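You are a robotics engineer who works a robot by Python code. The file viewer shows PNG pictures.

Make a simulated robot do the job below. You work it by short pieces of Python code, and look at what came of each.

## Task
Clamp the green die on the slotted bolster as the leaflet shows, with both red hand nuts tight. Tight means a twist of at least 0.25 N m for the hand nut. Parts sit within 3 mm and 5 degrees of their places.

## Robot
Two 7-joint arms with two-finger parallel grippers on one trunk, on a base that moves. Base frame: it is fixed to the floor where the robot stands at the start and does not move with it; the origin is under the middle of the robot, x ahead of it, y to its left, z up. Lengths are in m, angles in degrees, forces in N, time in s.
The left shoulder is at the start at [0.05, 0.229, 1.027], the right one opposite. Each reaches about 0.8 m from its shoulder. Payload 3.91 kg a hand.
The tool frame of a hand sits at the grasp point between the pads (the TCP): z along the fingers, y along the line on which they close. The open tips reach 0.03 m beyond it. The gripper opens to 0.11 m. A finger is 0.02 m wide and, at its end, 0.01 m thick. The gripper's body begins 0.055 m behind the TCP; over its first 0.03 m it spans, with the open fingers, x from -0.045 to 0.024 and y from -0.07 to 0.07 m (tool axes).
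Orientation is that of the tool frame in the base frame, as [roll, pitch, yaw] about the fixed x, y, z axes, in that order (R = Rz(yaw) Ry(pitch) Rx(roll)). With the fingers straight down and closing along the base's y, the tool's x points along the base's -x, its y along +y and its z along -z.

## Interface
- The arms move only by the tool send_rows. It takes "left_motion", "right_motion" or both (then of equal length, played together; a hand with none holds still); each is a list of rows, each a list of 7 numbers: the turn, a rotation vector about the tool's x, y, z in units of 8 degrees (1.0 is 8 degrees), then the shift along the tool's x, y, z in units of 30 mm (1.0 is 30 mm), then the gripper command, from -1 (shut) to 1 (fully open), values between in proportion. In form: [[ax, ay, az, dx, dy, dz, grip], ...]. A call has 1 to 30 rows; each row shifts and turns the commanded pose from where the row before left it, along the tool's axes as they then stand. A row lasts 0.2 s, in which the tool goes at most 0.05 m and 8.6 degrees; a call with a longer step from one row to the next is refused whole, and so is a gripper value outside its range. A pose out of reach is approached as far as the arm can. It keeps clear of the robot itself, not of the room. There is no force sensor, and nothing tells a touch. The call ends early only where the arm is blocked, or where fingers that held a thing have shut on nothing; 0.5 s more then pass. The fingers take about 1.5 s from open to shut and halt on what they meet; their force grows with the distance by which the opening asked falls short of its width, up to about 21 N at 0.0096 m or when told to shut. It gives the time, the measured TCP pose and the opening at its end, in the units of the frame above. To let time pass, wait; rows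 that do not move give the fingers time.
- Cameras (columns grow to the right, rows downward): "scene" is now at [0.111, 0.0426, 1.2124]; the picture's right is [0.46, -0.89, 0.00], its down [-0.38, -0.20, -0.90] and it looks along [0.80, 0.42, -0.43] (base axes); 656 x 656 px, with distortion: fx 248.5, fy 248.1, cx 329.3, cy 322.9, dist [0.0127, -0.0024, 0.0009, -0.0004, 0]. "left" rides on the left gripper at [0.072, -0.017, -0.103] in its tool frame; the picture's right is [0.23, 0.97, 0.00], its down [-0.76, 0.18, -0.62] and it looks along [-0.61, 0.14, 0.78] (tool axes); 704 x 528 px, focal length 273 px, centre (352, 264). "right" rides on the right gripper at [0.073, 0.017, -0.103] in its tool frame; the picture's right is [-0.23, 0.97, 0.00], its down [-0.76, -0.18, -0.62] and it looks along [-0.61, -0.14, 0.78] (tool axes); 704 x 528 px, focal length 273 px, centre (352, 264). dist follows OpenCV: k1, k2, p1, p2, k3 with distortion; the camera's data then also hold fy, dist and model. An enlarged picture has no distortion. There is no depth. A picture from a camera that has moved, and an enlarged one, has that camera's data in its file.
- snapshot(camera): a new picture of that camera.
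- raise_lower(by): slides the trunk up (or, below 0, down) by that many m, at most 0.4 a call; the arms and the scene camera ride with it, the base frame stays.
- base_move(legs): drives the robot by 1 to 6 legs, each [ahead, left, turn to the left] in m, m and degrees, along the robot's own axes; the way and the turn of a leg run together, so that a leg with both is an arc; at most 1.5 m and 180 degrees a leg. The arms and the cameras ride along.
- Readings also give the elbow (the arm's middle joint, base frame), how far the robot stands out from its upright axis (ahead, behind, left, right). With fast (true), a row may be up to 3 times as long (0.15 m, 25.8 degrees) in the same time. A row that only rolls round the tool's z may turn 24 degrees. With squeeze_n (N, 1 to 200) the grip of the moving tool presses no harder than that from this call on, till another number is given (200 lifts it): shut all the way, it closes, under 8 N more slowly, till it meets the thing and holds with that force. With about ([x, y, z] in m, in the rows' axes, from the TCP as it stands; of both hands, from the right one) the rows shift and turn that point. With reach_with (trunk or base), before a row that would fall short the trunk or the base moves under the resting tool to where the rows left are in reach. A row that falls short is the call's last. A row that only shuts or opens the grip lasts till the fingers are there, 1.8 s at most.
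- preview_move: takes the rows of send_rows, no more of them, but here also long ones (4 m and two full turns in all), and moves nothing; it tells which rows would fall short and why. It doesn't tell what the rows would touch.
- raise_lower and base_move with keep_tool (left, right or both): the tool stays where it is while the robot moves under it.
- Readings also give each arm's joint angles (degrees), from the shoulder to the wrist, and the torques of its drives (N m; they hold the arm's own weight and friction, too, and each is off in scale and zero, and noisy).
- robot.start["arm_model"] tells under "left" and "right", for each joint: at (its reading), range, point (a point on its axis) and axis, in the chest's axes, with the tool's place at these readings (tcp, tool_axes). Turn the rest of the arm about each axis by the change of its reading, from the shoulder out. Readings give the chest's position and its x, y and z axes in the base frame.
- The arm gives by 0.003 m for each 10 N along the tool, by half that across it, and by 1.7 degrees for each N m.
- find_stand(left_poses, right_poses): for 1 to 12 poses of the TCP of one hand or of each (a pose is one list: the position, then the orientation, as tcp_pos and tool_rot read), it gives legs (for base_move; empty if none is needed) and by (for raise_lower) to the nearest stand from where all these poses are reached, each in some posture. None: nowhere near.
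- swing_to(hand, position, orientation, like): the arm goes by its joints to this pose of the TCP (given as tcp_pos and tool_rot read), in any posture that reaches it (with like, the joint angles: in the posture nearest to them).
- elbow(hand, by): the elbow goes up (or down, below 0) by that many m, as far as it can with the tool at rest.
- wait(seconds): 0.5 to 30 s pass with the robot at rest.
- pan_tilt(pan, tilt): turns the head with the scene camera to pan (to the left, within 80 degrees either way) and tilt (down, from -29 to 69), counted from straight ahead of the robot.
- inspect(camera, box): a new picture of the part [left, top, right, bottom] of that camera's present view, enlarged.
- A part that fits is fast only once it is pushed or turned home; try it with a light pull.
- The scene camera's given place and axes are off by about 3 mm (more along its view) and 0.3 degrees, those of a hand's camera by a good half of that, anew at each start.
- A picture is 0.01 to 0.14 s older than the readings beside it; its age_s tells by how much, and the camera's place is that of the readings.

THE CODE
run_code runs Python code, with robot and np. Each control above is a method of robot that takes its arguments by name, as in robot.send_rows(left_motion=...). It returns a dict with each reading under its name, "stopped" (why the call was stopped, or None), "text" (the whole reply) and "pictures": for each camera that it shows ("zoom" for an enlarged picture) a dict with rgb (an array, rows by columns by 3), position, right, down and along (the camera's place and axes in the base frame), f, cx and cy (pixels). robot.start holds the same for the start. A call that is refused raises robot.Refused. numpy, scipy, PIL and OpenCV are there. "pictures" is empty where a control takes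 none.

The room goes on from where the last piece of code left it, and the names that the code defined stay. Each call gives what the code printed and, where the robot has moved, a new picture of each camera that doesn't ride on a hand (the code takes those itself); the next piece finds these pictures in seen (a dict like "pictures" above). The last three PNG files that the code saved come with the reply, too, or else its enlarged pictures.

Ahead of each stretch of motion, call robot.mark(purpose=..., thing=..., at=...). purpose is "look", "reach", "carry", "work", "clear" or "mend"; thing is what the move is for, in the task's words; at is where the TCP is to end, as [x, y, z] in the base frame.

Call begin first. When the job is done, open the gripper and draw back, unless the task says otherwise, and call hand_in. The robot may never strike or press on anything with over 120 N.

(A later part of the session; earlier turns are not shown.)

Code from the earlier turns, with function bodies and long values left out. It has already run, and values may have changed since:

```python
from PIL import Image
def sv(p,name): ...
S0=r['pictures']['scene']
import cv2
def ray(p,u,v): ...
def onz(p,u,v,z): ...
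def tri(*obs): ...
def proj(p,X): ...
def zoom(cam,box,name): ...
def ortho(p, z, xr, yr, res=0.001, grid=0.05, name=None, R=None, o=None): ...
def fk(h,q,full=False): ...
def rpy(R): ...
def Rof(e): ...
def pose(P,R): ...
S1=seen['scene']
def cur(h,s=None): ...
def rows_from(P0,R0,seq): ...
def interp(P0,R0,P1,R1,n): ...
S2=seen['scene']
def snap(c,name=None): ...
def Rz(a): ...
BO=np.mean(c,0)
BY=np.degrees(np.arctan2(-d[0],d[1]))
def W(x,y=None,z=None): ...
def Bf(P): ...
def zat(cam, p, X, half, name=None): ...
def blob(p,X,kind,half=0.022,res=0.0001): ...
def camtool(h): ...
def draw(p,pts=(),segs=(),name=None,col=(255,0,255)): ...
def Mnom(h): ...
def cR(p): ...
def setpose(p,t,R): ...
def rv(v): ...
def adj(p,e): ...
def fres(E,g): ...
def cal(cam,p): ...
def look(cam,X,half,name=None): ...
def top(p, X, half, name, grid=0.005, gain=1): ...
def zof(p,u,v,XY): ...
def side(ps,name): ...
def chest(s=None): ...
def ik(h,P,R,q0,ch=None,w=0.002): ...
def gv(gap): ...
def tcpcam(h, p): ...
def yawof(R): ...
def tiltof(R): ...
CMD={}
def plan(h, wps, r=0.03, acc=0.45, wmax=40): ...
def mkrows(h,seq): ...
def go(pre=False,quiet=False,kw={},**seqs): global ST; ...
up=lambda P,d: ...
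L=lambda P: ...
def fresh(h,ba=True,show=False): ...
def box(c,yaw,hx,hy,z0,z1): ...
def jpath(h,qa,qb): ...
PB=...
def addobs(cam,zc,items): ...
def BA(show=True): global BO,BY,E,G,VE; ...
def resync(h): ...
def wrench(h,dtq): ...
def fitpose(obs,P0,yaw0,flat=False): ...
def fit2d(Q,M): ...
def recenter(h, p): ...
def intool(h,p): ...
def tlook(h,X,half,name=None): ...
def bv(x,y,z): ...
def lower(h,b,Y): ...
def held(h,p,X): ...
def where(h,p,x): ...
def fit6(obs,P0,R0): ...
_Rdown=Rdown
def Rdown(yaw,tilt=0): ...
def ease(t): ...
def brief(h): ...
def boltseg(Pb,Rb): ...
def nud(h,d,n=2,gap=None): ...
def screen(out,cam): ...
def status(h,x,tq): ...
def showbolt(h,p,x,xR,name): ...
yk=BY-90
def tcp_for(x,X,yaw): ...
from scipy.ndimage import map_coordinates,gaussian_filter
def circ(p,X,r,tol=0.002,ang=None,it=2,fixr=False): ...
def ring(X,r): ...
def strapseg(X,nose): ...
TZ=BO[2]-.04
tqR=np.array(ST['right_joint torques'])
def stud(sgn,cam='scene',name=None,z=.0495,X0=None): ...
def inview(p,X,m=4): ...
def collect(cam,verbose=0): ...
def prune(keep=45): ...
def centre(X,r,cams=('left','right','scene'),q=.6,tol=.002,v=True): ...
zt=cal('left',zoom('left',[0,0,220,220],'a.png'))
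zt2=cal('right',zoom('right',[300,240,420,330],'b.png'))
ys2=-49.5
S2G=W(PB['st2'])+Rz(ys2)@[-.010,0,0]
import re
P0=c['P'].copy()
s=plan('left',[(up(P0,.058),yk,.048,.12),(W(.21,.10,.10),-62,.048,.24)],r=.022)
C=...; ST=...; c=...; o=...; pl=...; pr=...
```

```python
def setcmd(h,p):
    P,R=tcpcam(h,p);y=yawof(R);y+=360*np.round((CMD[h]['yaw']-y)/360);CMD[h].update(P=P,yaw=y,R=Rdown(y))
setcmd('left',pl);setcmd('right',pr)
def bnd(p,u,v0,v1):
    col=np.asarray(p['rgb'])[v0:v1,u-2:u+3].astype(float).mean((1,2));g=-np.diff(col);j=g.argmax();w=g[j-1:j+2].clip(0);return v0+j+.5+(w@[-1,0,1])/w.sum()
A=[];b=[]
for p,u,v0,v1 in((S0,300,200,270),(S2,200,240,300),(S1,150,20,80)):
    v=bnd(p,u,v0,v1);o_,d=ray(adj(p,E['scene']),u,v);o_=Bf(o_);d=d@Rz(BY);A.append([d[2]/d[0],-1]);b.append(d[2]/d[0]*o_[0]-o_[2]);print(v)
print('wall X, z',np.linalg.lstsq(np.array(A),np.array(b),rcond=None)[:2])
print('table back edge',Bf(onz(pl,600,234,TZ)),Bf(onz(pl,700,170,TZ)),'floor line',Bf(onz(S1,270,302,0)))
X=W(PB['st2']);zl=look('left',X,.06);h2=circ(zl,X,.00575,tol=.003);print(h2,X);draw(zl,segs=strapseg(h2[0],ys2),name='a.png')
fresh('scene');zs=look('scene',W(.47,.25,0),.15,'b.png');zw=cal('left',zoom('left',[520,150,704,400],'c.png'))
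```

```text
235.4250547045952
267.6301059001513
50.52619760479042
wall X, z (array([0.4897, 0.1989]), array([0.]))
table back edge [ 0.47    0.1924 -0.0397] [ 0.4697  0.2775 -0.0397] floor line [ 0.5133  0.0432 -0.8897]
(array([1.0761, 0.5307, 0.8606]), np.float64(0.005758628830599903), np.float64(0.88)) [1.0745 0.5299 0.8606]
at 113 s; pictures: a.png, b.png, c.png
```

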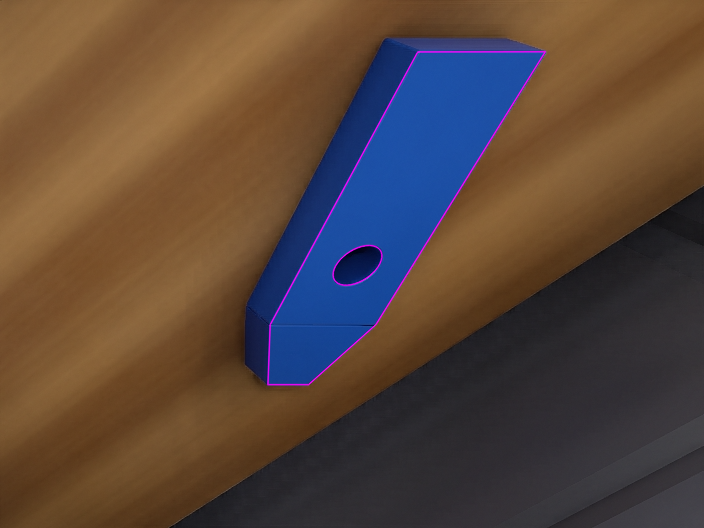

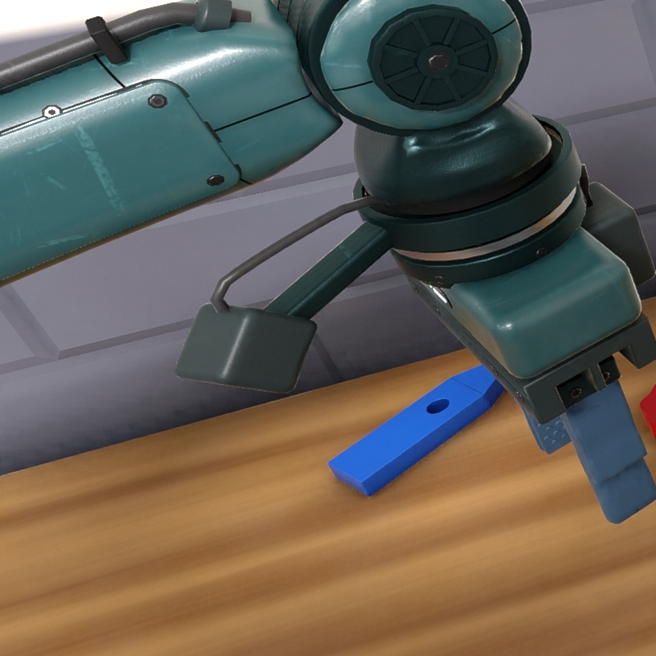

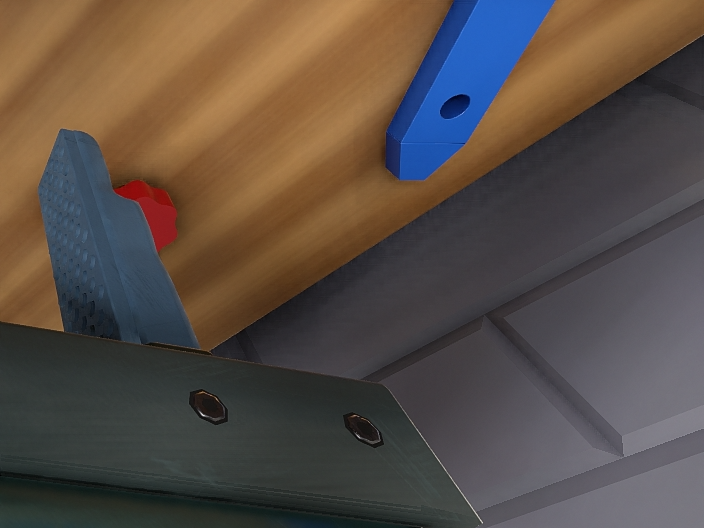

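```python
X,e=tri((zw,490,316),(zs,56,359));print(Bf(X),e)
S2G=h2[0]+Rz(ys2)@[-.008,0,0];S2G[2]=TZ+.0325
s=plan('left',[(up(S2G,.06),ys2,.048,.2),(up(S2G,.018),ys2,.046,.07)],r=.025);s+=[s[-1]]
s2=s+[(S2G,ys2,.046)]
if Bf(X)[0]>.485 and go(pre=True,left=s2):
    go(left=s);pl=fresh('left');zl=look('left',h2[0],.06);h2=circ(zl,h2[0],.00575,tol=.003);print(h2,held('left',pl,h2[0]));draw(zl,segs=strapseg(h2[0],ys2),name='a.png');sv(pl,'b.png')
```

```text
[0.07   0.1609 0.2736] [0.0104, 0.0104]
at 113 s; pictures: none, as the robot has not moved
```

```python
def wall(p,Xw):
    ys=np.arange(.40,0.0,-.0005);zs_=np.arange(.15,-.10,-.0005);Z,Y=np.meshgrid(zs_,ys,indexing='ij');P=W(np.stack([np.full_like(Y,Xw),Y,Z],-1))
    uv=proj(p,P).astype(np.float32);im=cv2.remap(np.asarray(p['rgb']).astype(np.uint8),uv[...,0],uv[...,1],cv2.INTER_CUBIC).mean(-1)
    return np.clip(128+(gaussian_filter(im,2)-gaussian_filter(im,25))*12,0,255).astype(np.uint8)
a=wall(pl,.49);b=wall(adj(S2,E['scene']),.49)
Image.fromarray(np.hstack([a,b])).save('a.png')
```

```text
at 113 s; pictures: a.png
```

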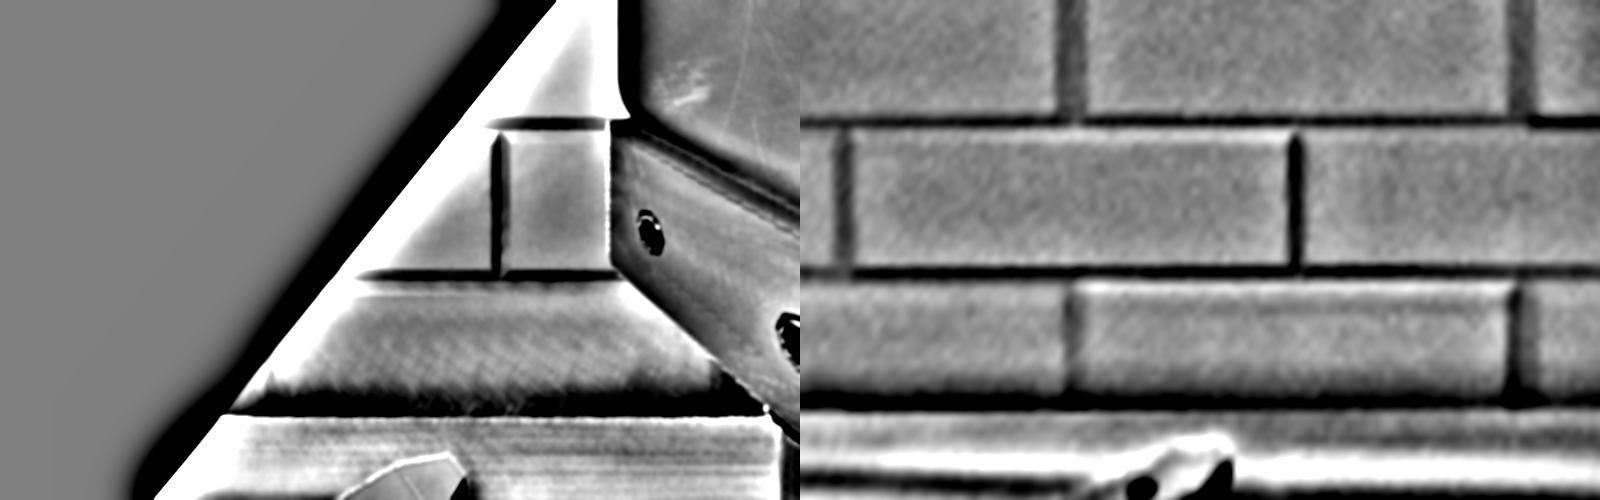

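```python
P,R=tcpcam('right',pr);sg=[[P+R@np.array(v) for v in([.024,.07,z],[-.045,.07,z],[-.045,-.07,z],[.024,-.07,z],[.024,.07,z])] for z in(-.055,-.085)]
zs=look('scene',up(P,.07),.13);draw(zs,segs=sg,name='a.png')
P,R=tcpcam('left',pl);sg=[[P+R@np.array(v) for v in([.024,.07,z],[-.045,.07,z],[-.045,-.07,z],[.024,-.07,z],[.024,.07,z])] for z in(-.055,-.085)]
zs=look('scene',up(P,.07),.13);draw(zs,segs=sg,name='b.png');print(Bf(S2G))
```

```text
[ 0.4026  0.2059 -0.0072]
at 113 s; pictures: a.png, b.png
```

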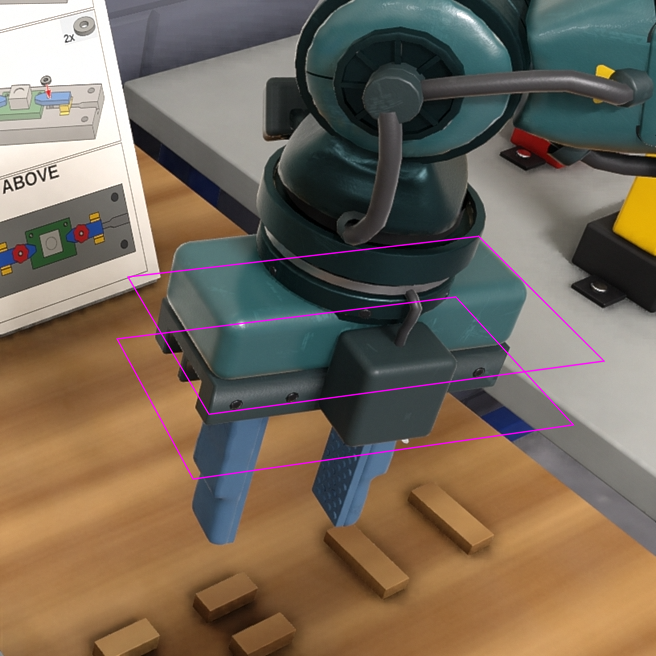

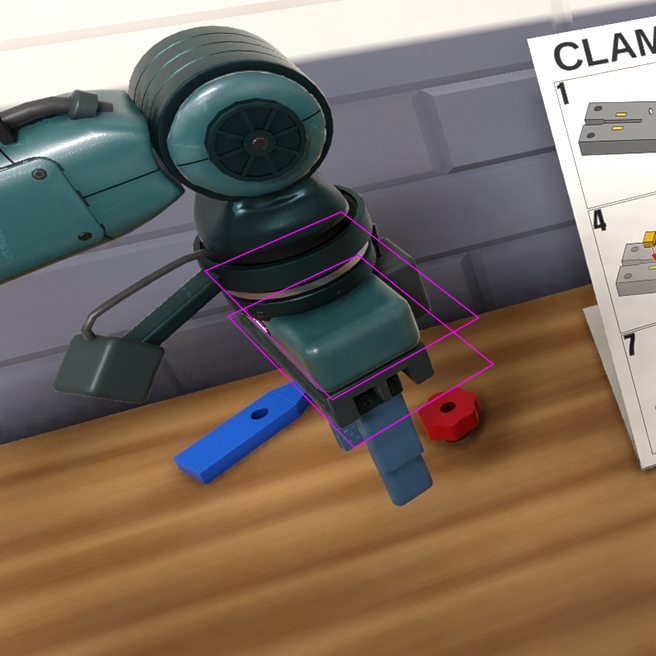

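```python
if go(pre=True,left=s2):
    go(left=s);pl=fresh('left');zl=look('left',h2[0],.06);h2=circ(zl,h2[0],.00575,tol=.003);print(h2,held('left',pl,h2[0]));draw(zl,segs=strapseg(h2[0],ys2),name='a.png');sv(pl,'b.png')
```

```text
13 rows: every row is in reach
left t 115.5 P [1.071  0.5364 0.9003] err [ 0.1 -0.4 -0.2] yaw -49.6 (cmd -49.5) tilt [-0.1 -0.1] gap 0.0458 
   q [74.5, 36.2, -73.8, 30.6, 77.9, -82.8, -33.1] tq [15.56, 1.98, 3.11, 1.09, 0.0, 0.04, 0.09] elbow [0.7832, 0.603, 1.1307]
left 0 feats; tcp by camera [1.0716 0.5366 0.9005] vs cmd [ 0.8 -0.1 -0. ] yaw -49.53 tilt [-0.1  -0.11]
(array([1.0748, 0.5293, 0.8606]), np.float64(0.005751038159393756), np.float64(0.9)) [-0.0076 -0.0023  0.0399]
at 116 s; pictures: scene, a.png, b.png
```

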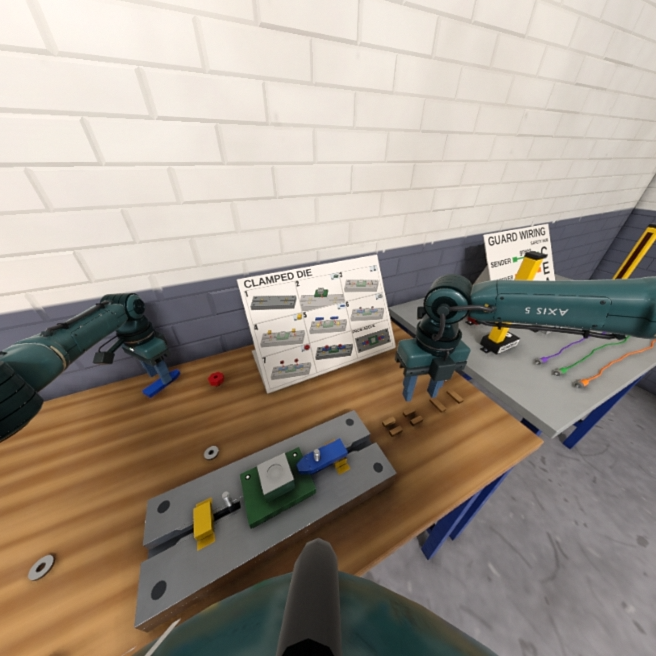

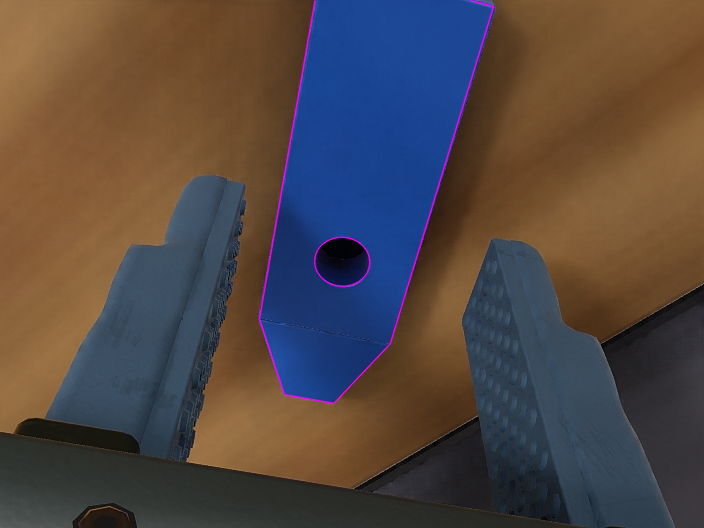

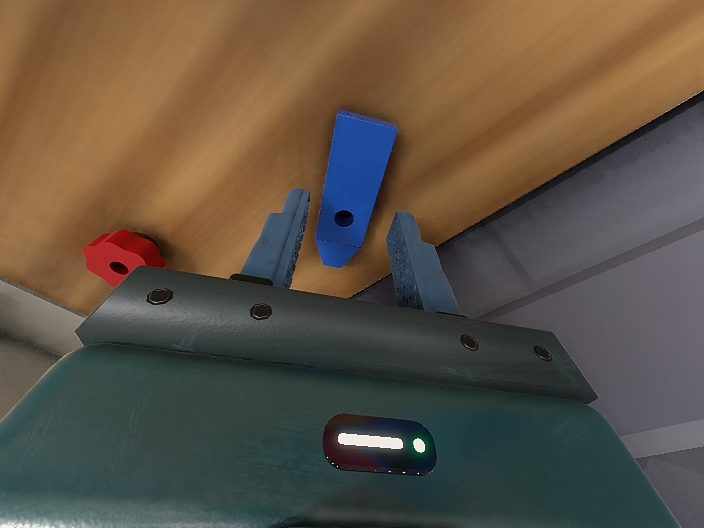

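```python
c=CMD['left'];G2=c['P']+c['R']@[-.001,-.0023,.0188]
s=plan('left',[(G2,ys2,.042,.035)],acc=.2)
go(left=s+[(G2,ys2,0)]*2);pl=fresh('left')
zl=look('left',h2[0],.014);hh=circ(zl,h2[0],.00575,tol=.003);hS=held('left',pl,hh[0]);print(hh,hS);zS0=zoom('left',[270,90,430,300],'a.png')
fresh('scene');SLc=centre(W(0,.0754,.05),.00398,('scene','right'),tol=.001)
if abs(ST['left_finger_gap']-.03)<.002:
    SLc=W(.0001,.0754,.05)
    tg=tcp_for(hS,up(SLc,.011+.003),yk)
    robot.mark(purpose='carry',thing='second blue strap',at=L(up(tg,-.038)))
    s=plan('left',[(up(G2,.06)+[-.008,0,0],ys2,0,.09),(W(.16,.13,.103),-75,0,.22),(up(tg,.02),yk,0,.19),(tg,yk,0,.03)],r=[.025,.05,.012],acc=.3);s+=[s[-1]]*3;print(len(s))
    if go(pre=True,left=s):
        go(left=s);tqL=np.array(ST['left_joint torques'])
        pl=status('left',hS,tqL);pr=fresh('right');fresh('scene');sv(pl,'b.png');Xh=centre(where('left',pl,hS),.00575)
        zs=look('scene',W(0,.085,.05),.055);draw(zs,segs=strapseg(Xh,yawof(tcpcam('left',pl)[1])),name='c.png')
```

```text
left t 117.3 P [1.0706 0.5342 0.8821] err [ 0.8 -0.3  0.4] yaw -49.6 (cmd -49.5) tilt [0. 0.] gap 0.0295 
   q [72.8, 34.7, -73.5, 28.7, 77.6, -80.8, -33.7] tq [15.46, 1.77, 3.33, 0.17, 0.13, -0.19, 0.03] elbow [0.7815, 0.5958, 1.1205]
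left 0 feats; tcp by camera [1.0711 0.5339 0.8805] vs cmd [ 1.3 -0.6 -1.2] yaw -49.61 tilt [ 0.03 -0.14]
(array([1.0744, 0.5299, 0.8606]), np.float64(0.005691148223966418), np.float64(0.94)) [-0.0051 -0.0001  0.0199]
     scene [ 0.04 75.39 50.  ] 3.98 0.96
     right [ 0.99 72.62 50.  ] 3.98 0.98
   centre [ 0.58 75.54 48.87] [0.0, 0.0]
22
22 rows: every row is in reach
left t 121.8 P [0.6769 0.3894 0.9732] err [ 1.   0.1 -0.5] yaw -86.5 (cmd -86.8) tilt [-0.2 -0.2] gap 0.0295 
   q [72.4, 50.7, -79.9, 138.8, 80.0, -95.8, 22.9] tq [9.46, 1.77, 4.99, 0.63, 0.07, -0.07, 0.04] elbow [0.7573, 0.6788, 1.1339]
left 1 feats; tcp by camera [0.6777 0.3899 0.9726] vs cmd [ 1.7  0.6 -1.1] yaw -86.51 tilt [-0.16 -0.08]
   part at [ 1.84 75.89 62.94] force [0. 0. 0.]
right 5 feats; tcp by camera [0.6941 0.0105 1.0001] vs cmd [ 0.  -0.2 -0.3] yaw 167.20 tilt [0.12 0.14]
     left [ 1.86 75.73 62.77] 5.7 0.8
     right [ 0.96 77.69 62.77] 6.07 0.77
   centre [ 1.49 76.07 63.38] [0.0003, 0.0003]
at 122 s; pictures: scene, a.png, b.png, c.png
```

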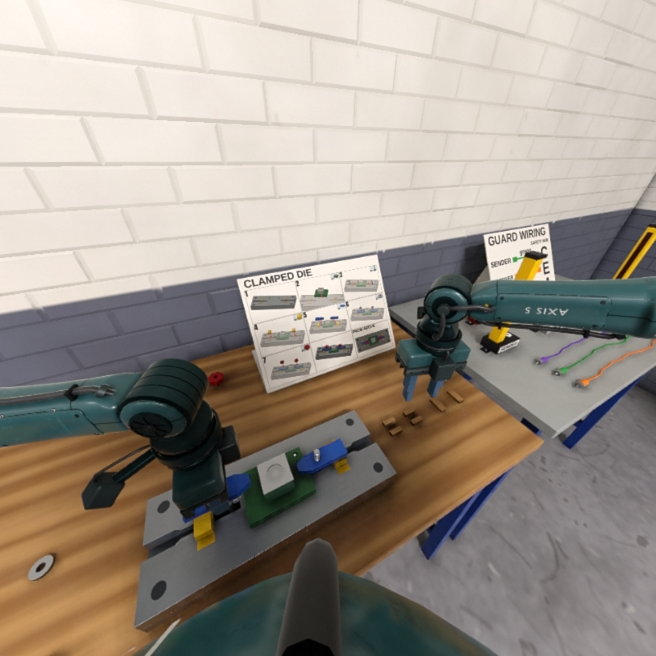

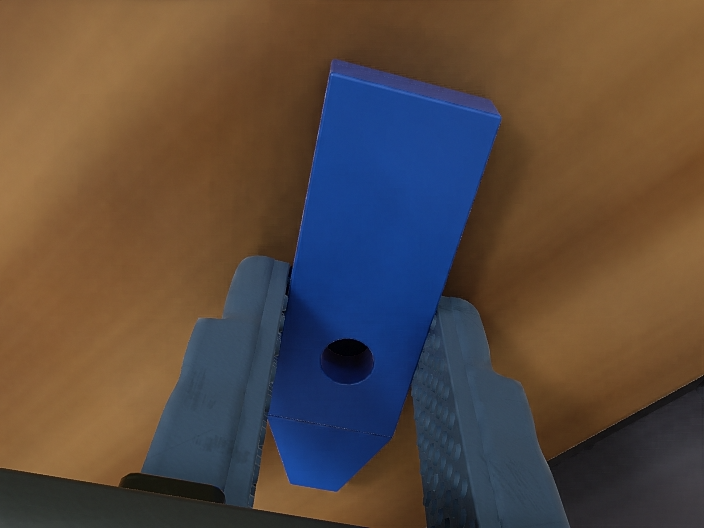

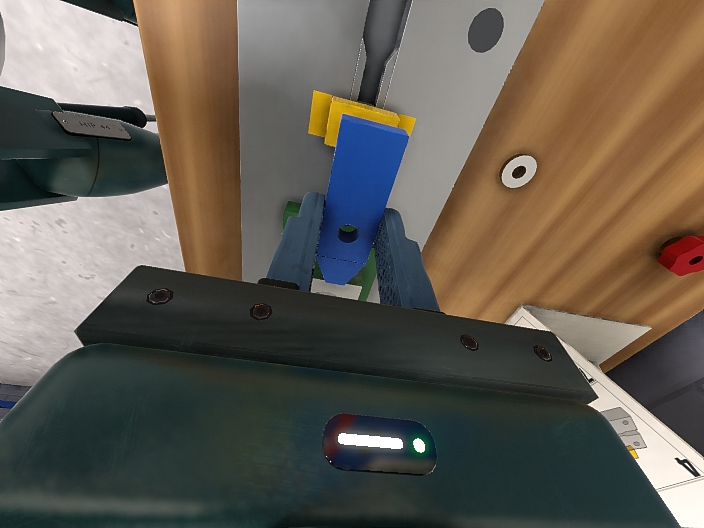

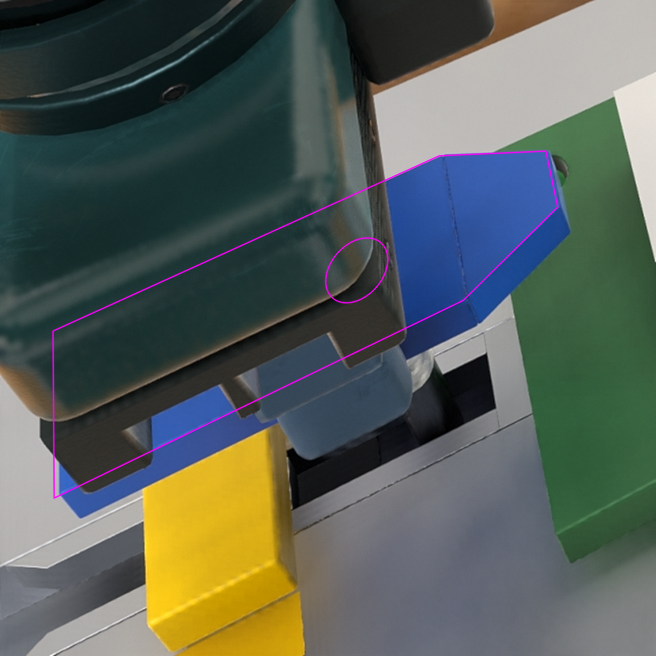

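```python
SZ=.049;SLb=np.array([.00055,.0755])
s=nud('left',[-.0011,-.0002,-.002],2);go(left=s+[s[-1]]*4,quiet=True)
pl=status('left',hS,tqL);Xh=centre(where('left',pl,hS),.00575,('left','right'))
e=(Bf(Xh)[:2]+Bf(where('left',pl,hS))[:2])/2-SLb;print(e*1000)
if np.linalg.norm(e)<.0007:
    go(left=nud('left',[-e[0]/2,-e[1]/2,-.006],4),quiet=True);pl=status('left',hS,tqL)
    F=wrench('left',np.array(ST['left_joint torques'])-tqL);z=Bf(where('left',pl,hS))[2]
    if F[2]>-3.5 and z<.057:
        go(left=nud('left',[0,0,-(z+.0002-.026)],8));pl=status('left',hS,tqL)
zS1=zoom('left',[270,90,430,300],'a.png');fresh('scene');zs=look('scene',W(0,.085,.03),.055,'c.png')
```

```text
left 1 feats; tcp by camera [0.6755 0.389  0.971 ] vs cmd [ 0.7  0.  -0.6] yaw -86.94 tilt [-0.  -0.1]
   part at [-0.33 75.08 61.28] force [-0.1  0.2  1.4]
     left [-0.35 75.05 61.28] 5.67 0.86
     right [-0.35 74.67 61.28] 6.04 0.84
   centre [-0.37 74.97 61.17] [0.0, 0.0]
[-0.9024 -0.4703]
at 123 s; pictures: scene, a.png, c.png
```

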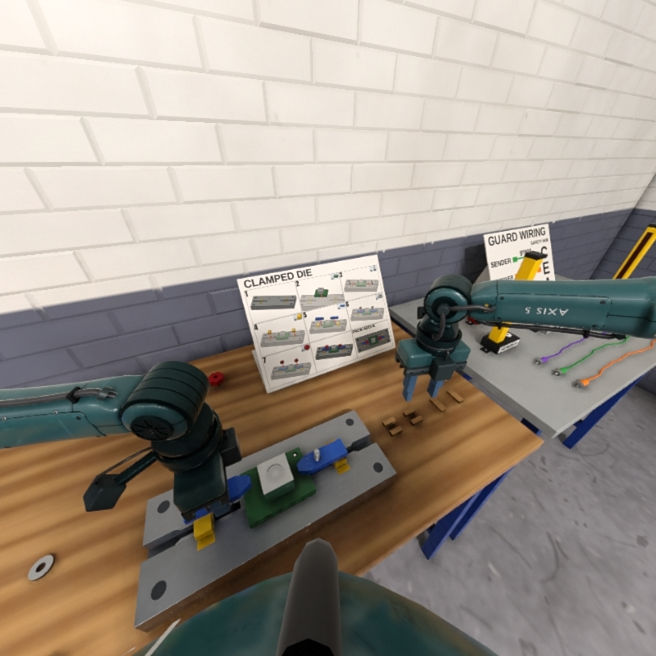

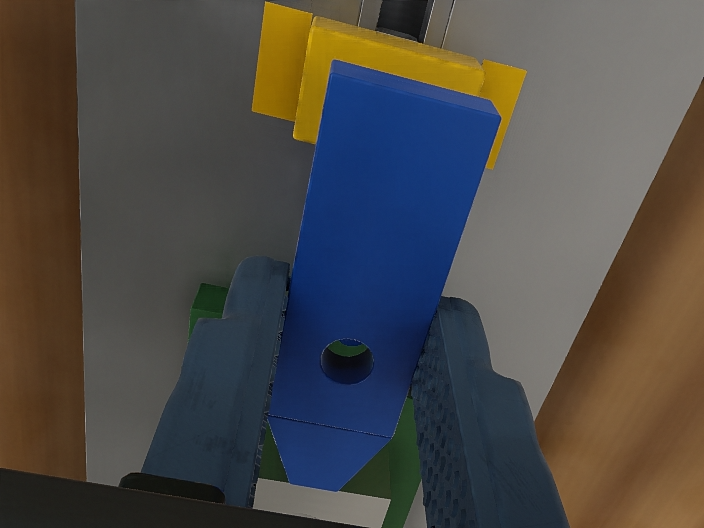

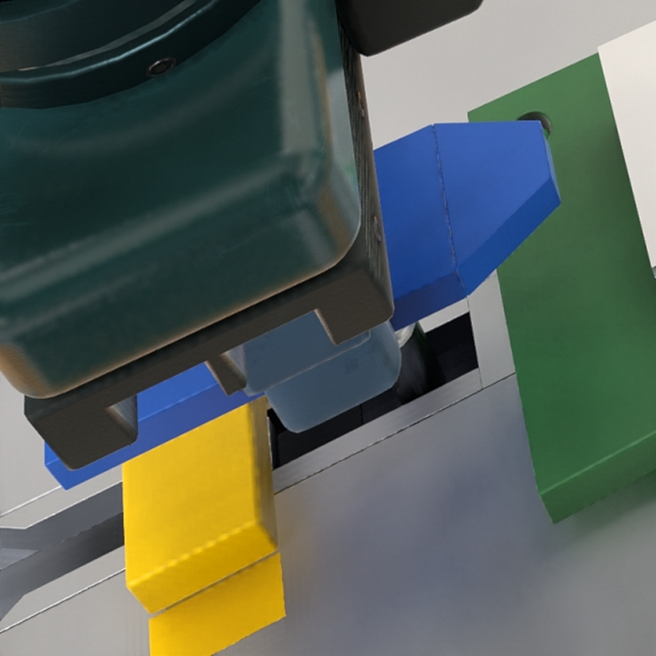

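```python
def sink(h,dx,dy,dz,n):
    c=CMD[h];d=Rz(BY)@[dx,dy,0];return [(c['P']+d+[0,0,-dz*ease(k/n)],c['yaw'],c['gap']) for k in range(1,n+1)]
go(left=sink('left',.0006,.0004,.005,6),quiet=True);pl=status('left',hS,tqL)
F=wrench('left',np.array(ST['left_joint torques'])-tqL);z=Bf(where('left',pl,hS))[2]
if F[2]>-3.5 and z<.0577:
    go(left=nud('left',[0,0,-(z-.026)],8));pl=status('left',hS,tqL)
zS1=zoom('left',[270,90,430,300],'a.png');fresh('scene');zs=look('scene',W(0,.085,.03),.055,'c.png')
```

```text
left 1 feats; tcp by camera [0.6759 0.3891 0.9658] vs cmd [ 0.4 -0.3 -0.9] yaw -86.99 tilt [-0.16 -0.13]
   part at [ 0.01 75.18 56.04] force [ 0.1 -0.4 -0.1]
left t 126.4 P [0.6761 0.3892 0.9378] err [ 0.7 -0.2  1.2] yaw -87.0 (cmd -86.8) tilt [ 0.  -0.2] gap 0.0295 
   q [67.8, 50.7, -83.7, 137.6, 72.5, -92.7, 21.6] tq [8.04, 1.85, 4.28, 1.76, 0.2, 0.01, 0.13] elbow [0.7502, 0.6789, 1.1197]
left 1 feats; tcp by camera [0.676  0.3892 0.9374] vs cmd [ 0.5 -0.2  0.8] yaw -87.01 tilt [ 0.08 -0.13]
   part at [ 0.26 75.22 27.65] force [-1.3 -0.  -1.9]
at 126 s; pictures: scene, a.png, c.png
```

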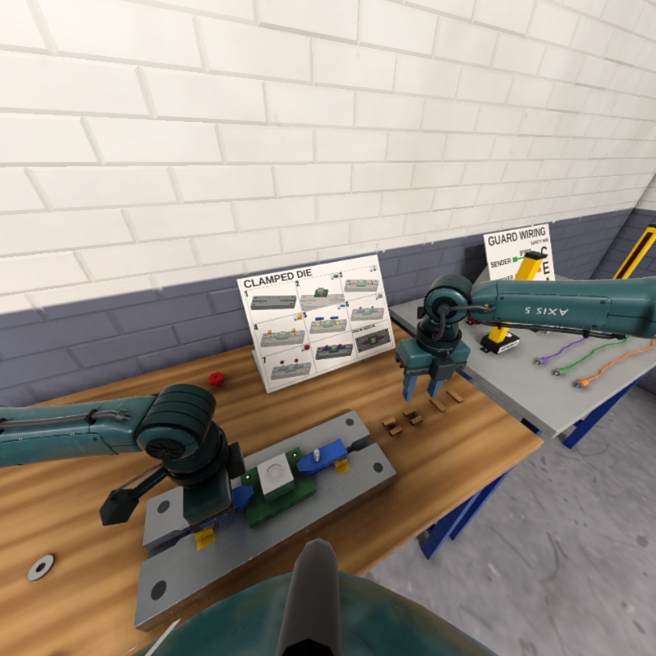

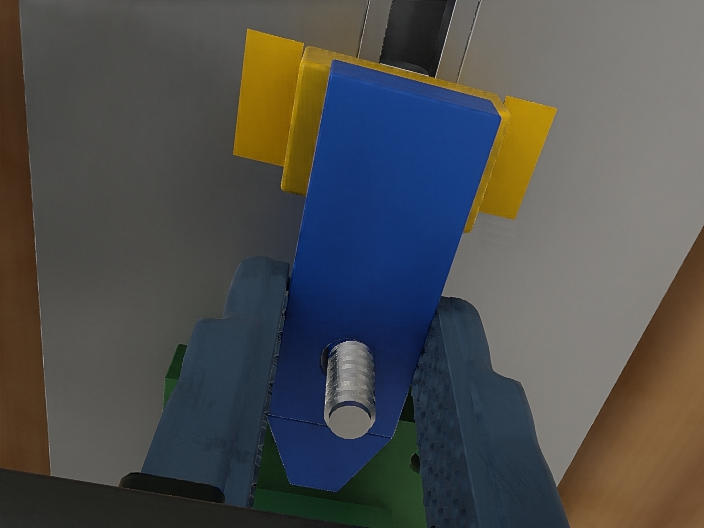

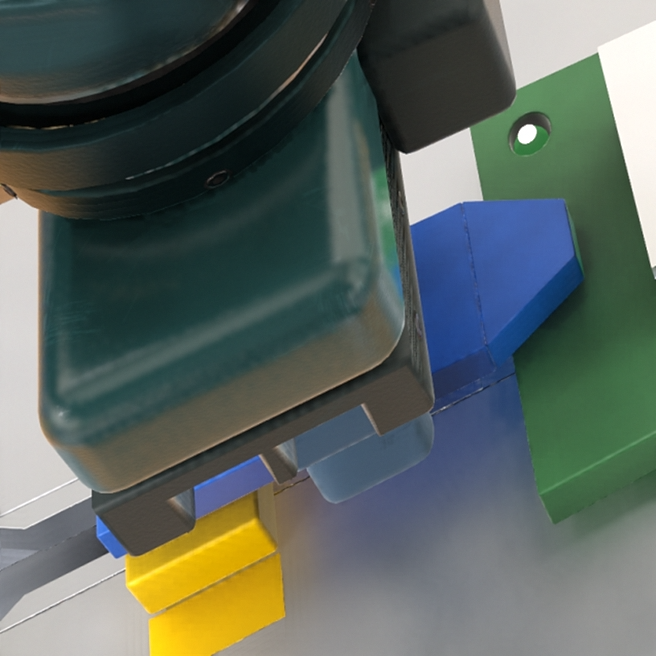

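```python
CMD['left']['P']=CMD['left']['P']+[.0007,0,-.0006]
c=CMD['left'];P0=up(c['P'],-.0005)
robot.mark(purpose='clear',thing='second blue strap',at=L(up(P0,.05)))
go(left=[(P0,yk,.04),(P0,yk,.044)],quiet=True);print(ST['left_finger_gap'])
TZ=BO[2]-.04
Wc=W(PB['w2']);Wc[2]=TZ+.005;WG=up(Wc,.0257)
robot.mark(purpose='reach',thing='washer',at=L(WG))
s=plan('left',[(up(P0,.056),yk,.044,.1),(up(WG,.112),yk,.042,.2),(up(WG,.012),yk,.04,.1)],r=[.012,.03]);s+=[s[-1]]
if ST['left_finger_gap']>.038 and go(pre=True,left=s):
    go(left=s);pl=fresh('left');pr=fresh('right');fresh('scene')
    zl=look('left',Wc,.025);w=circ(zl,Wc,.01365,tol=.003);wi=circ(zl,w[0],.00555,tol=.001);print(w,wi,Wc,held('left',pl,w[0]));draw(zl,segs=[ring(*w[:2]),ring(*wi[:2])],name='a.png')
    SRc=centre(W(0,-.0755,SZ),.00398,('scene','right'),tol=.0012);SLc=centre(W(0.0005,.0755,SZ),.00398,('scene','right'),tol=.0012)
    zs=look('scene',W(0,0,.02),.15,'b.png')
```

```text
0.0438
14 rows: every row is in reach
left t 130.3 P [0.8119 0.4213 0.8957] err [-0.4 -0.4  3.2] yaw -87.1 (cmd -86.8) tilt [ 0.2 -0.3] gap 0.041 
   q [65.4, 57.2, -81.8, 113.4, 72.7, -83.5, -7.9] tq [9.92, 2.26, 5.79, 0.63, -0.03, 0.04, 0.06] elbow [0.7358, 0.7108, 1.1206]
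left 0 feats; tcp by camera [0.8112 0.4222 0.8932] vs cmd [-1.1  0.5  0.7] yaw -87.14 tilt [ 0.19 -0.23]
right 4 feats; tcp by camera [0.6939 0.0105 1.0003] vs cmd [-0.2 -0.2 -0.1] yaw 167.19 tilt [0.17 0.12]
(array([0.8121, 0.4225, 0.8548]), np.float64(0.013389506814322353), np.float64(1.0)) (array([0.8121, 0.4225, 0.8548]), np.float64(0.0054700013432607475), np.float64(1.0)) [0.8123 0.4217 0.8548] [0.0004 0.0008 0.0383]
     scene [ -0.22 -75.65  49.  ] 4.0 0.96
     right [ -0.29 -75.63  49.  ] 3.99 1.0
   centre [ -0.26 -75.65  49.03] [0.0, 0.0]
     scene [ 0.02 75.52 49.  ] 4.02 0.84
     right [-0.   75.46 49.  ] 3.99 1.0
   centre [ 0.01 75.52 48.99] [0.0, 0.0]
at 130 s; pictures: scene, a.png, b.png
```

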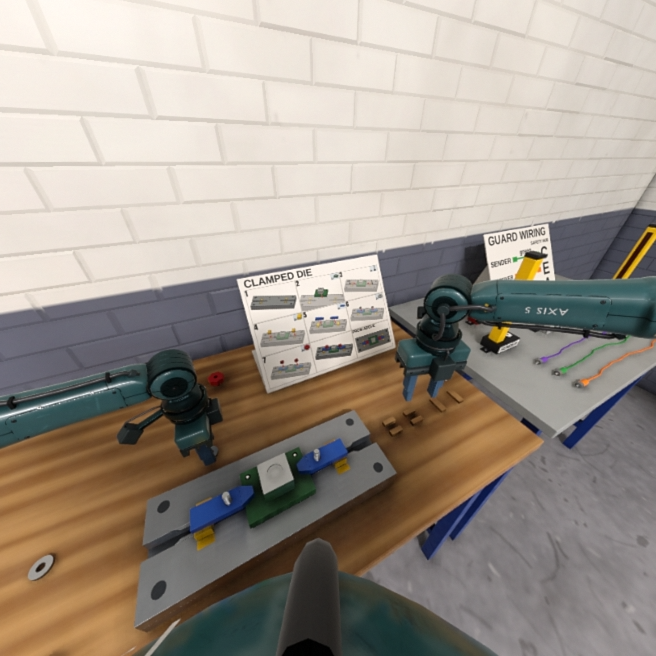

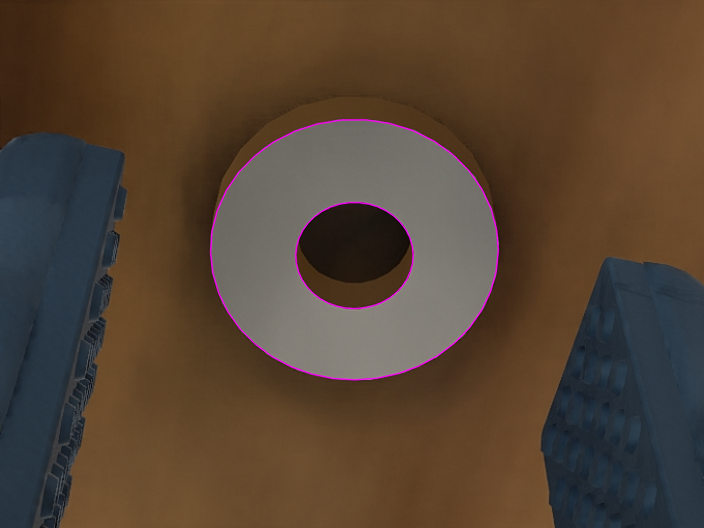

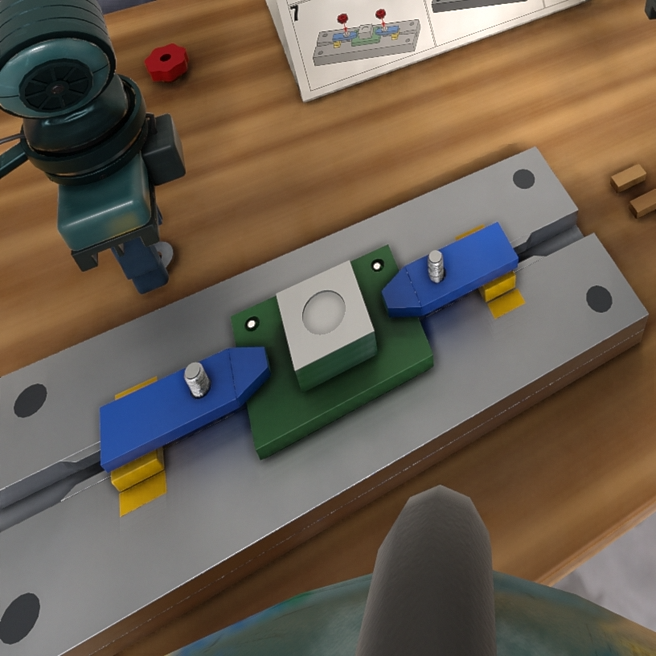

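```python
c=CMD['left'];G_=c['P']+c['R']@[0,.0004,.0127];tqL=np.array(ST['left_joint torques'])
s=plan('left',[(G_,yk,.036,.025)],acc=.15);go(left=s+[s[-1]]);print(wrench('left',np.array(ST['left_joint torques'])-tqL))
WR=.01345
def circ3(p,X,r,tol=.002,ang=None):
    c=circ(p,X,r,tol=tol,ang=ang)
    if c is None: return None,0
    o=np.array(p['position']);return o+(c[0]-o)*r/c[1],c[2]
pl=fresh('left');zl=look('left',w[0],.025);X,q=circ3(zl,w[0],WR,.003);hW=held('left',pl,X);print(hW,q)
if .024<hW[2]<.027:
    go(left=[(G_,yk,0)]*2);pl=fresh('left');zl=look('left',w[0],.025,'a.png');X,q=circ3(zl,X,WR,.002);hW=held('left',pl,X);print(hW,q)
```

```text
left t 131.5 P [0.8112 0.4221 0.8795] err [-1.5  0.3 -0.3] yaw -87.0 (cmd -86.8) tilt [ 0.1 -0.2] gap 0.0365 
   q [64.0, 56.6, -82.4, 112.3, 71.5, -82.0, -8.2] tq [10.04, 2.39, 5.65, 1.39, -0.05, -0.03, 0.1] elbow [0.7386, 0.7116, 1.1165]
[-0.3566  0.2977  0.6939]
left 0 feats; tcp by camera [0.8101 0.423  0.8789] vs cmd [-2.6  1.3 -0.9] yaw -87.04 tilt [ 0.01 -0.13]
[-0.0002  0.0014  0.0252] 1.0
left t 132.2 P [0.8112 0.4221 0.8795] err [-1.5  0.3 -0.3] yaw -87.0 (cmd -86.8) tilt [ 0.1 -0.2] gap 0.0261 
   q [64.0, 56.6, -82.4, 112.3, 71.5, -82.0, -8.2] tq [9.99, 2.33, 5.78, 1.02, 0.04, -0.12, 0.08] elbow [0.7386, 0.7116, 1.1165]
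left 0 feats; tcp by camera [0.8101 0.423  0.8788] vs cmd [-2.6  1.3 -1. ] yaw -87.04 tilt [ 0.01 -0.13]
[-0.0002  0.      0.0252] 0.87
at 132 s; pictures: scene, a.png
```

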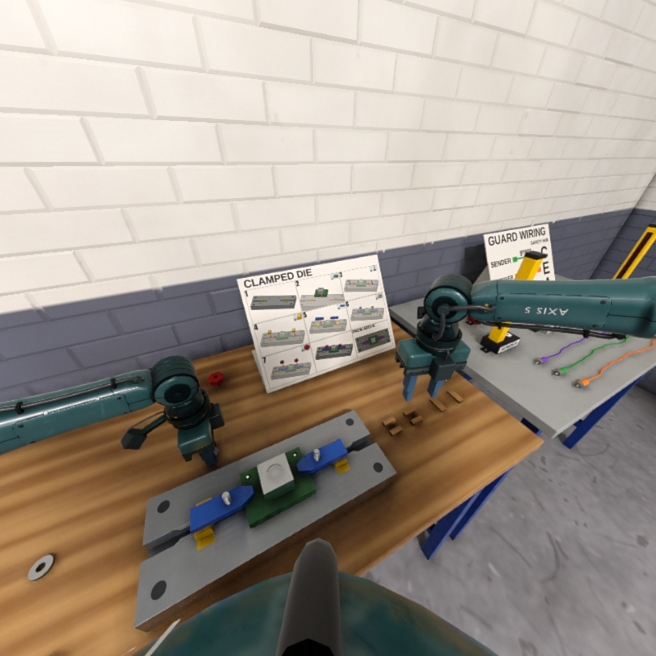

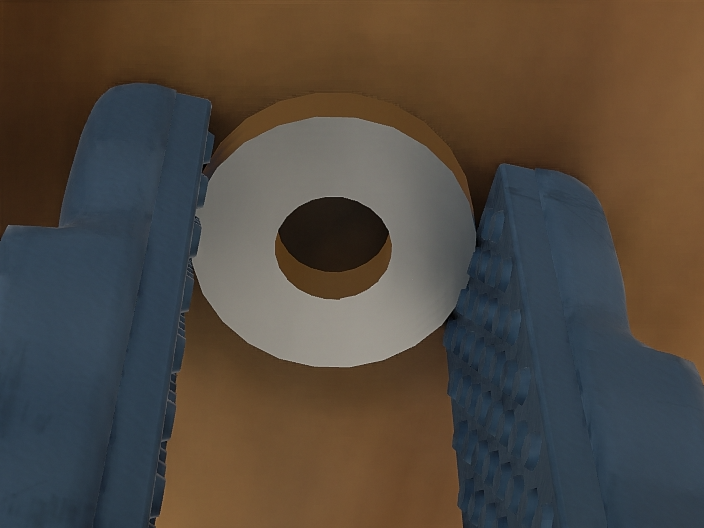

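```python
tg=tcp_for(hW,up(SRc,.005+.0025),yk)
robot.mark(purpose='carry',thing='washer',at=L(up(tg,-.025)))
s=plan('left',[(up(G_,.108),yk,0,.13),(up(tg,.022),yk,0,.2),(up(tg,.006),yk,0,.04),(tg,yk,0,.007)],r=[.035,.012,.002],acc=.35);s+=[s[-1]]*2;print(len(s))
if go(pre=True,left=s):
    go(left=s);tqL=np.array(ST['left_joint torques'])
    pl=status('left',hW,tqL);pr=fresh('right');fresh('scene');Xh=centre(where('left',pl,hW),WR,q=.45)
    zl=look('left',Xh,.025,'a.png');zr=look('right',Xh,.025,'b.png')
```

```text
20
20 rows: every row is in reach
left t 136.3 P [0.683  0.2327 0.9726] err [-1.  -0.9  1.1] yaw -87.0 (cmd -86.8) tilt [ 0.  -0.2] gap 0.0261 
   q [75.9, 20.0, -82.1, 112.2, 78.8, -97.5, 26.4] tq [11.92, -0.24, 5.91, 0.69, 0.08, -0.07, 0.09] elbow [0.7837, 0.515, 1.1262]
left 1 feats; tcp by camera [0.6833 0.2335 0.9723] vs cmd [-0.7 -0.1  0.8] yaw -87.04 tilt [-0.01 -0.19]
   part at [ -0.99 -75.82  57.28] force [0. 0. 0.]
right 5 feats; tcp by camera [0.6939 0.0105 1.0004] vs cmd [-0.3 -0.2  0. ] yaw 167.19 tilt [0.17 0.12]
     left [ -0.97 -75.87  57.19] 13.47 0.82
     right [ -1.31 -74.94  57.19] 13.5 0.82
     scene [ -0.87 -76.02  57.19] 13.64 0.48
   centre [ -1.07 -75.78  57.63] [0.0001, 0.0001, 0.0001]
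at 136 s; pictures: scene, a.png, b.png
```

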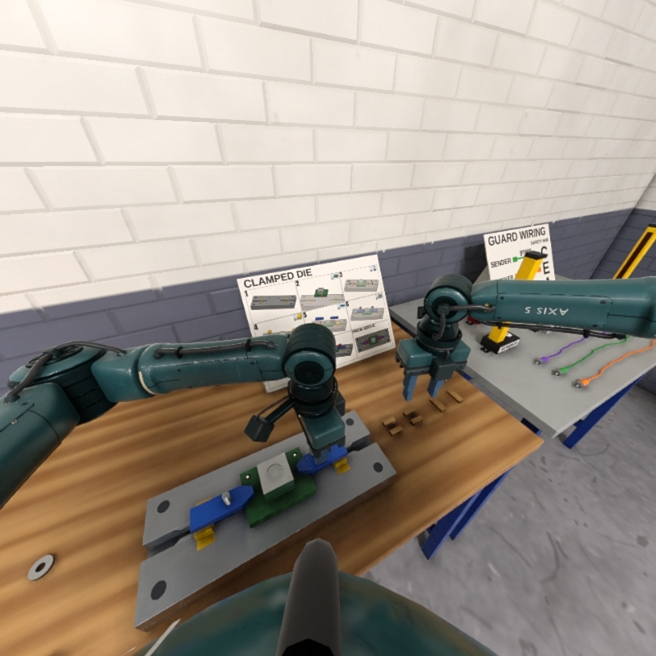

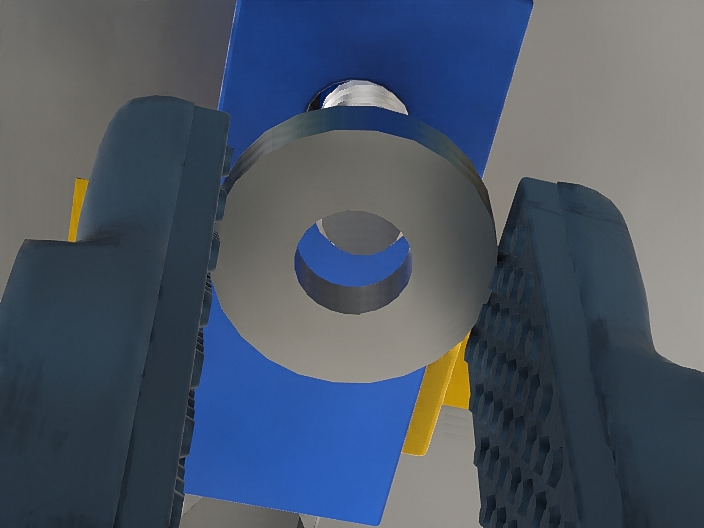

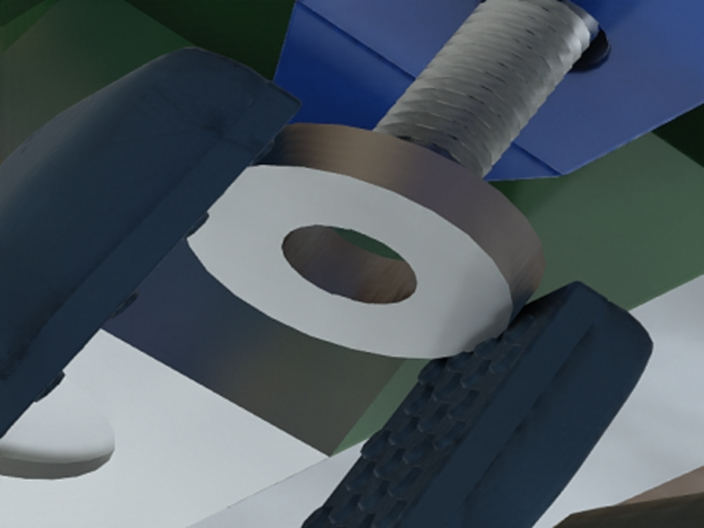

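```python
def force(h='left'): return wrench(h,np.array(ST[h+'_joint torques'])-(tqL if h=='left' else tqR))
def seat_washer(Xh,S):
    global pl
    e=Bf(S)-Bf(Xh);gap=-e[2]-.005
    go(left=sink('left',.85*e[0],.85*e[1],max(gap-.0008,0),6),quiet=True);pl=status('left',hW,tqL)
    Xh=centre(where('left',pl,hW),WR,('left','right'),q=.45,v=False);e=Bf(S)-Bf(Xh);print('err',e*1000)
    if np.linalg.norm(e[:2])<.0008:
        go(left=sink('left',.5*e[0],.5*e[1],.0045,5),quiet=True);pl=status('left',hW,tqL)
        Xh=centre(where('left',pl,hW),WR,('left','right'),q=.45,v=False);z=Bf(Xh)[2]
        if force()[2]>-3.2 and z<.052:
            go(left=nud('left',[0,0,-(z-.0312)],6));pl=status('left',hW,tqL);Xh=where('left',pl,hW)
    look('left',Xh,.025,'a.png');look('right',Xh,.025,'b.png');return Xh
Xh=seat_washer(Xh,SRc)
```

```text
left 1 feats; tcp by camera [0.6831 0.2335 0.9692] vs cmd [-1.6 -0.3  0.5] yaw -87.08 tilt [ 0.01 -0.13]
   part at [ -1.11 -75.81  54.04] force [ 0.3 -0.6 -0.6]
   centre [ -1.17 -75.62  54.41] [0.0, 0.0]
err [ 0.9551 -0.029  -5.5083]
at 138 s; pictures: scene, a.png, b.png
```

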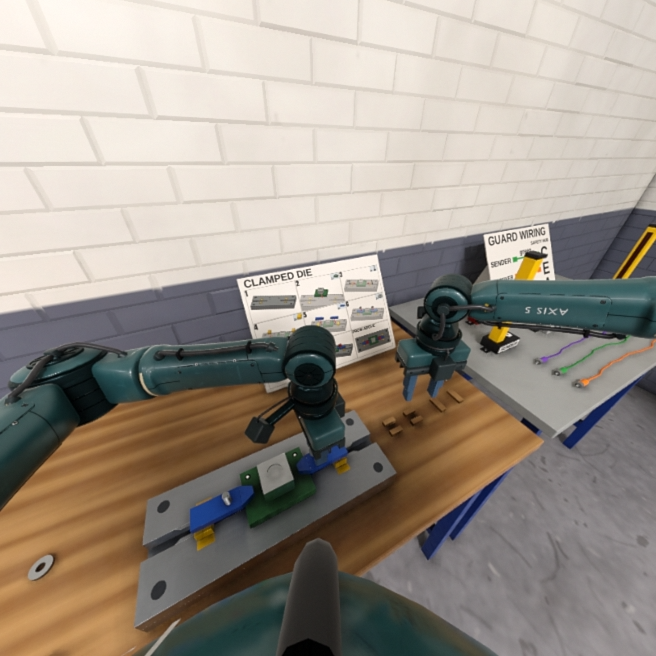

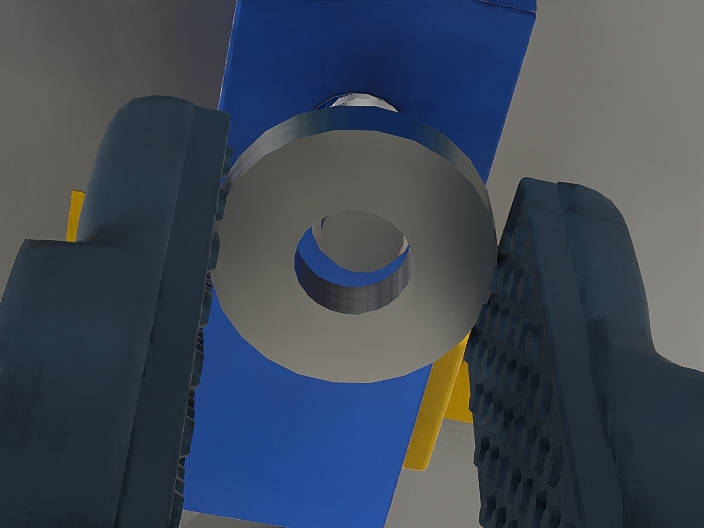

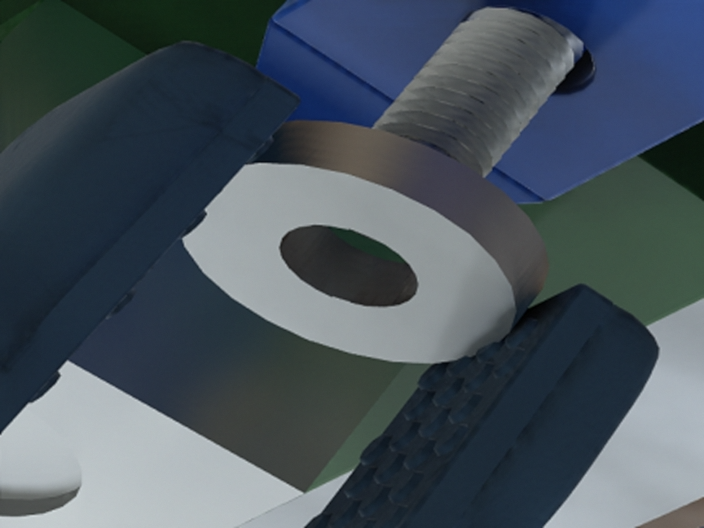

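```python
def finish_washer(e):
    global pl
    go(left=sink('left',.65*e[0],.65*e[1],.0045,5),quiet=True);pl=status('left',hW,tqL)
    Xh=centre(where('left',pl,hW),WR,('left','right'),q=.45,v=False);z=Bf(Xh)[2]
    if force()[2]>-3.2 and z<.052:
        go(left=nud('left',[0,0,-(z-.0312)],6));pl=status('left',hW,tqL);Xh=where('left',pl,hW)
    look('left',Xh,.025,'a.png');look('right',Xh,.025,'b.png');return Xh
Xh=finish_washer(Bf(SRc)-Bf(Xh))
```

```text
left 1 feats; tcp by camera [0.6845 0.2328 0.9647] vs cmd [-0.9 -1.   0.5] yaw -87.03 tilt [-0.1  -0.14]
   part at [  0.16 -76.54  49.49] force [ 0.  -0.4 -0.7]
   centre [  0.07 -76.4   49.76] [0.0001, 0.0001]
left t 140.5 P [0.6843 0.232  0.9478] err [-1.  -1.8  2.2] yaw -87.1 (cmd -86.8) tilt [ 0.1 -0.2] gap 0.0261 
   q [73.6, 20.2, -84.2, 111.2, 75.6, -95.3, 25.4] tq [11.06, -0.36, 5.3, 0.81, 0.04, 0.08, 0.06] elbow [0.7809, 0.5183, 1.1154]
left 1 feats; tcp by camera [0.6847 0.2328 0.9469] vs cmd [-0.7 -1.   1.3] yaw -87.06 tilt [-0.01 -0.32]
   part at [  0.37 -76.64  31.72] force [-0.3 -0.8 -2.4]
at 140 s; pictures: scene, a.png, b.png
```

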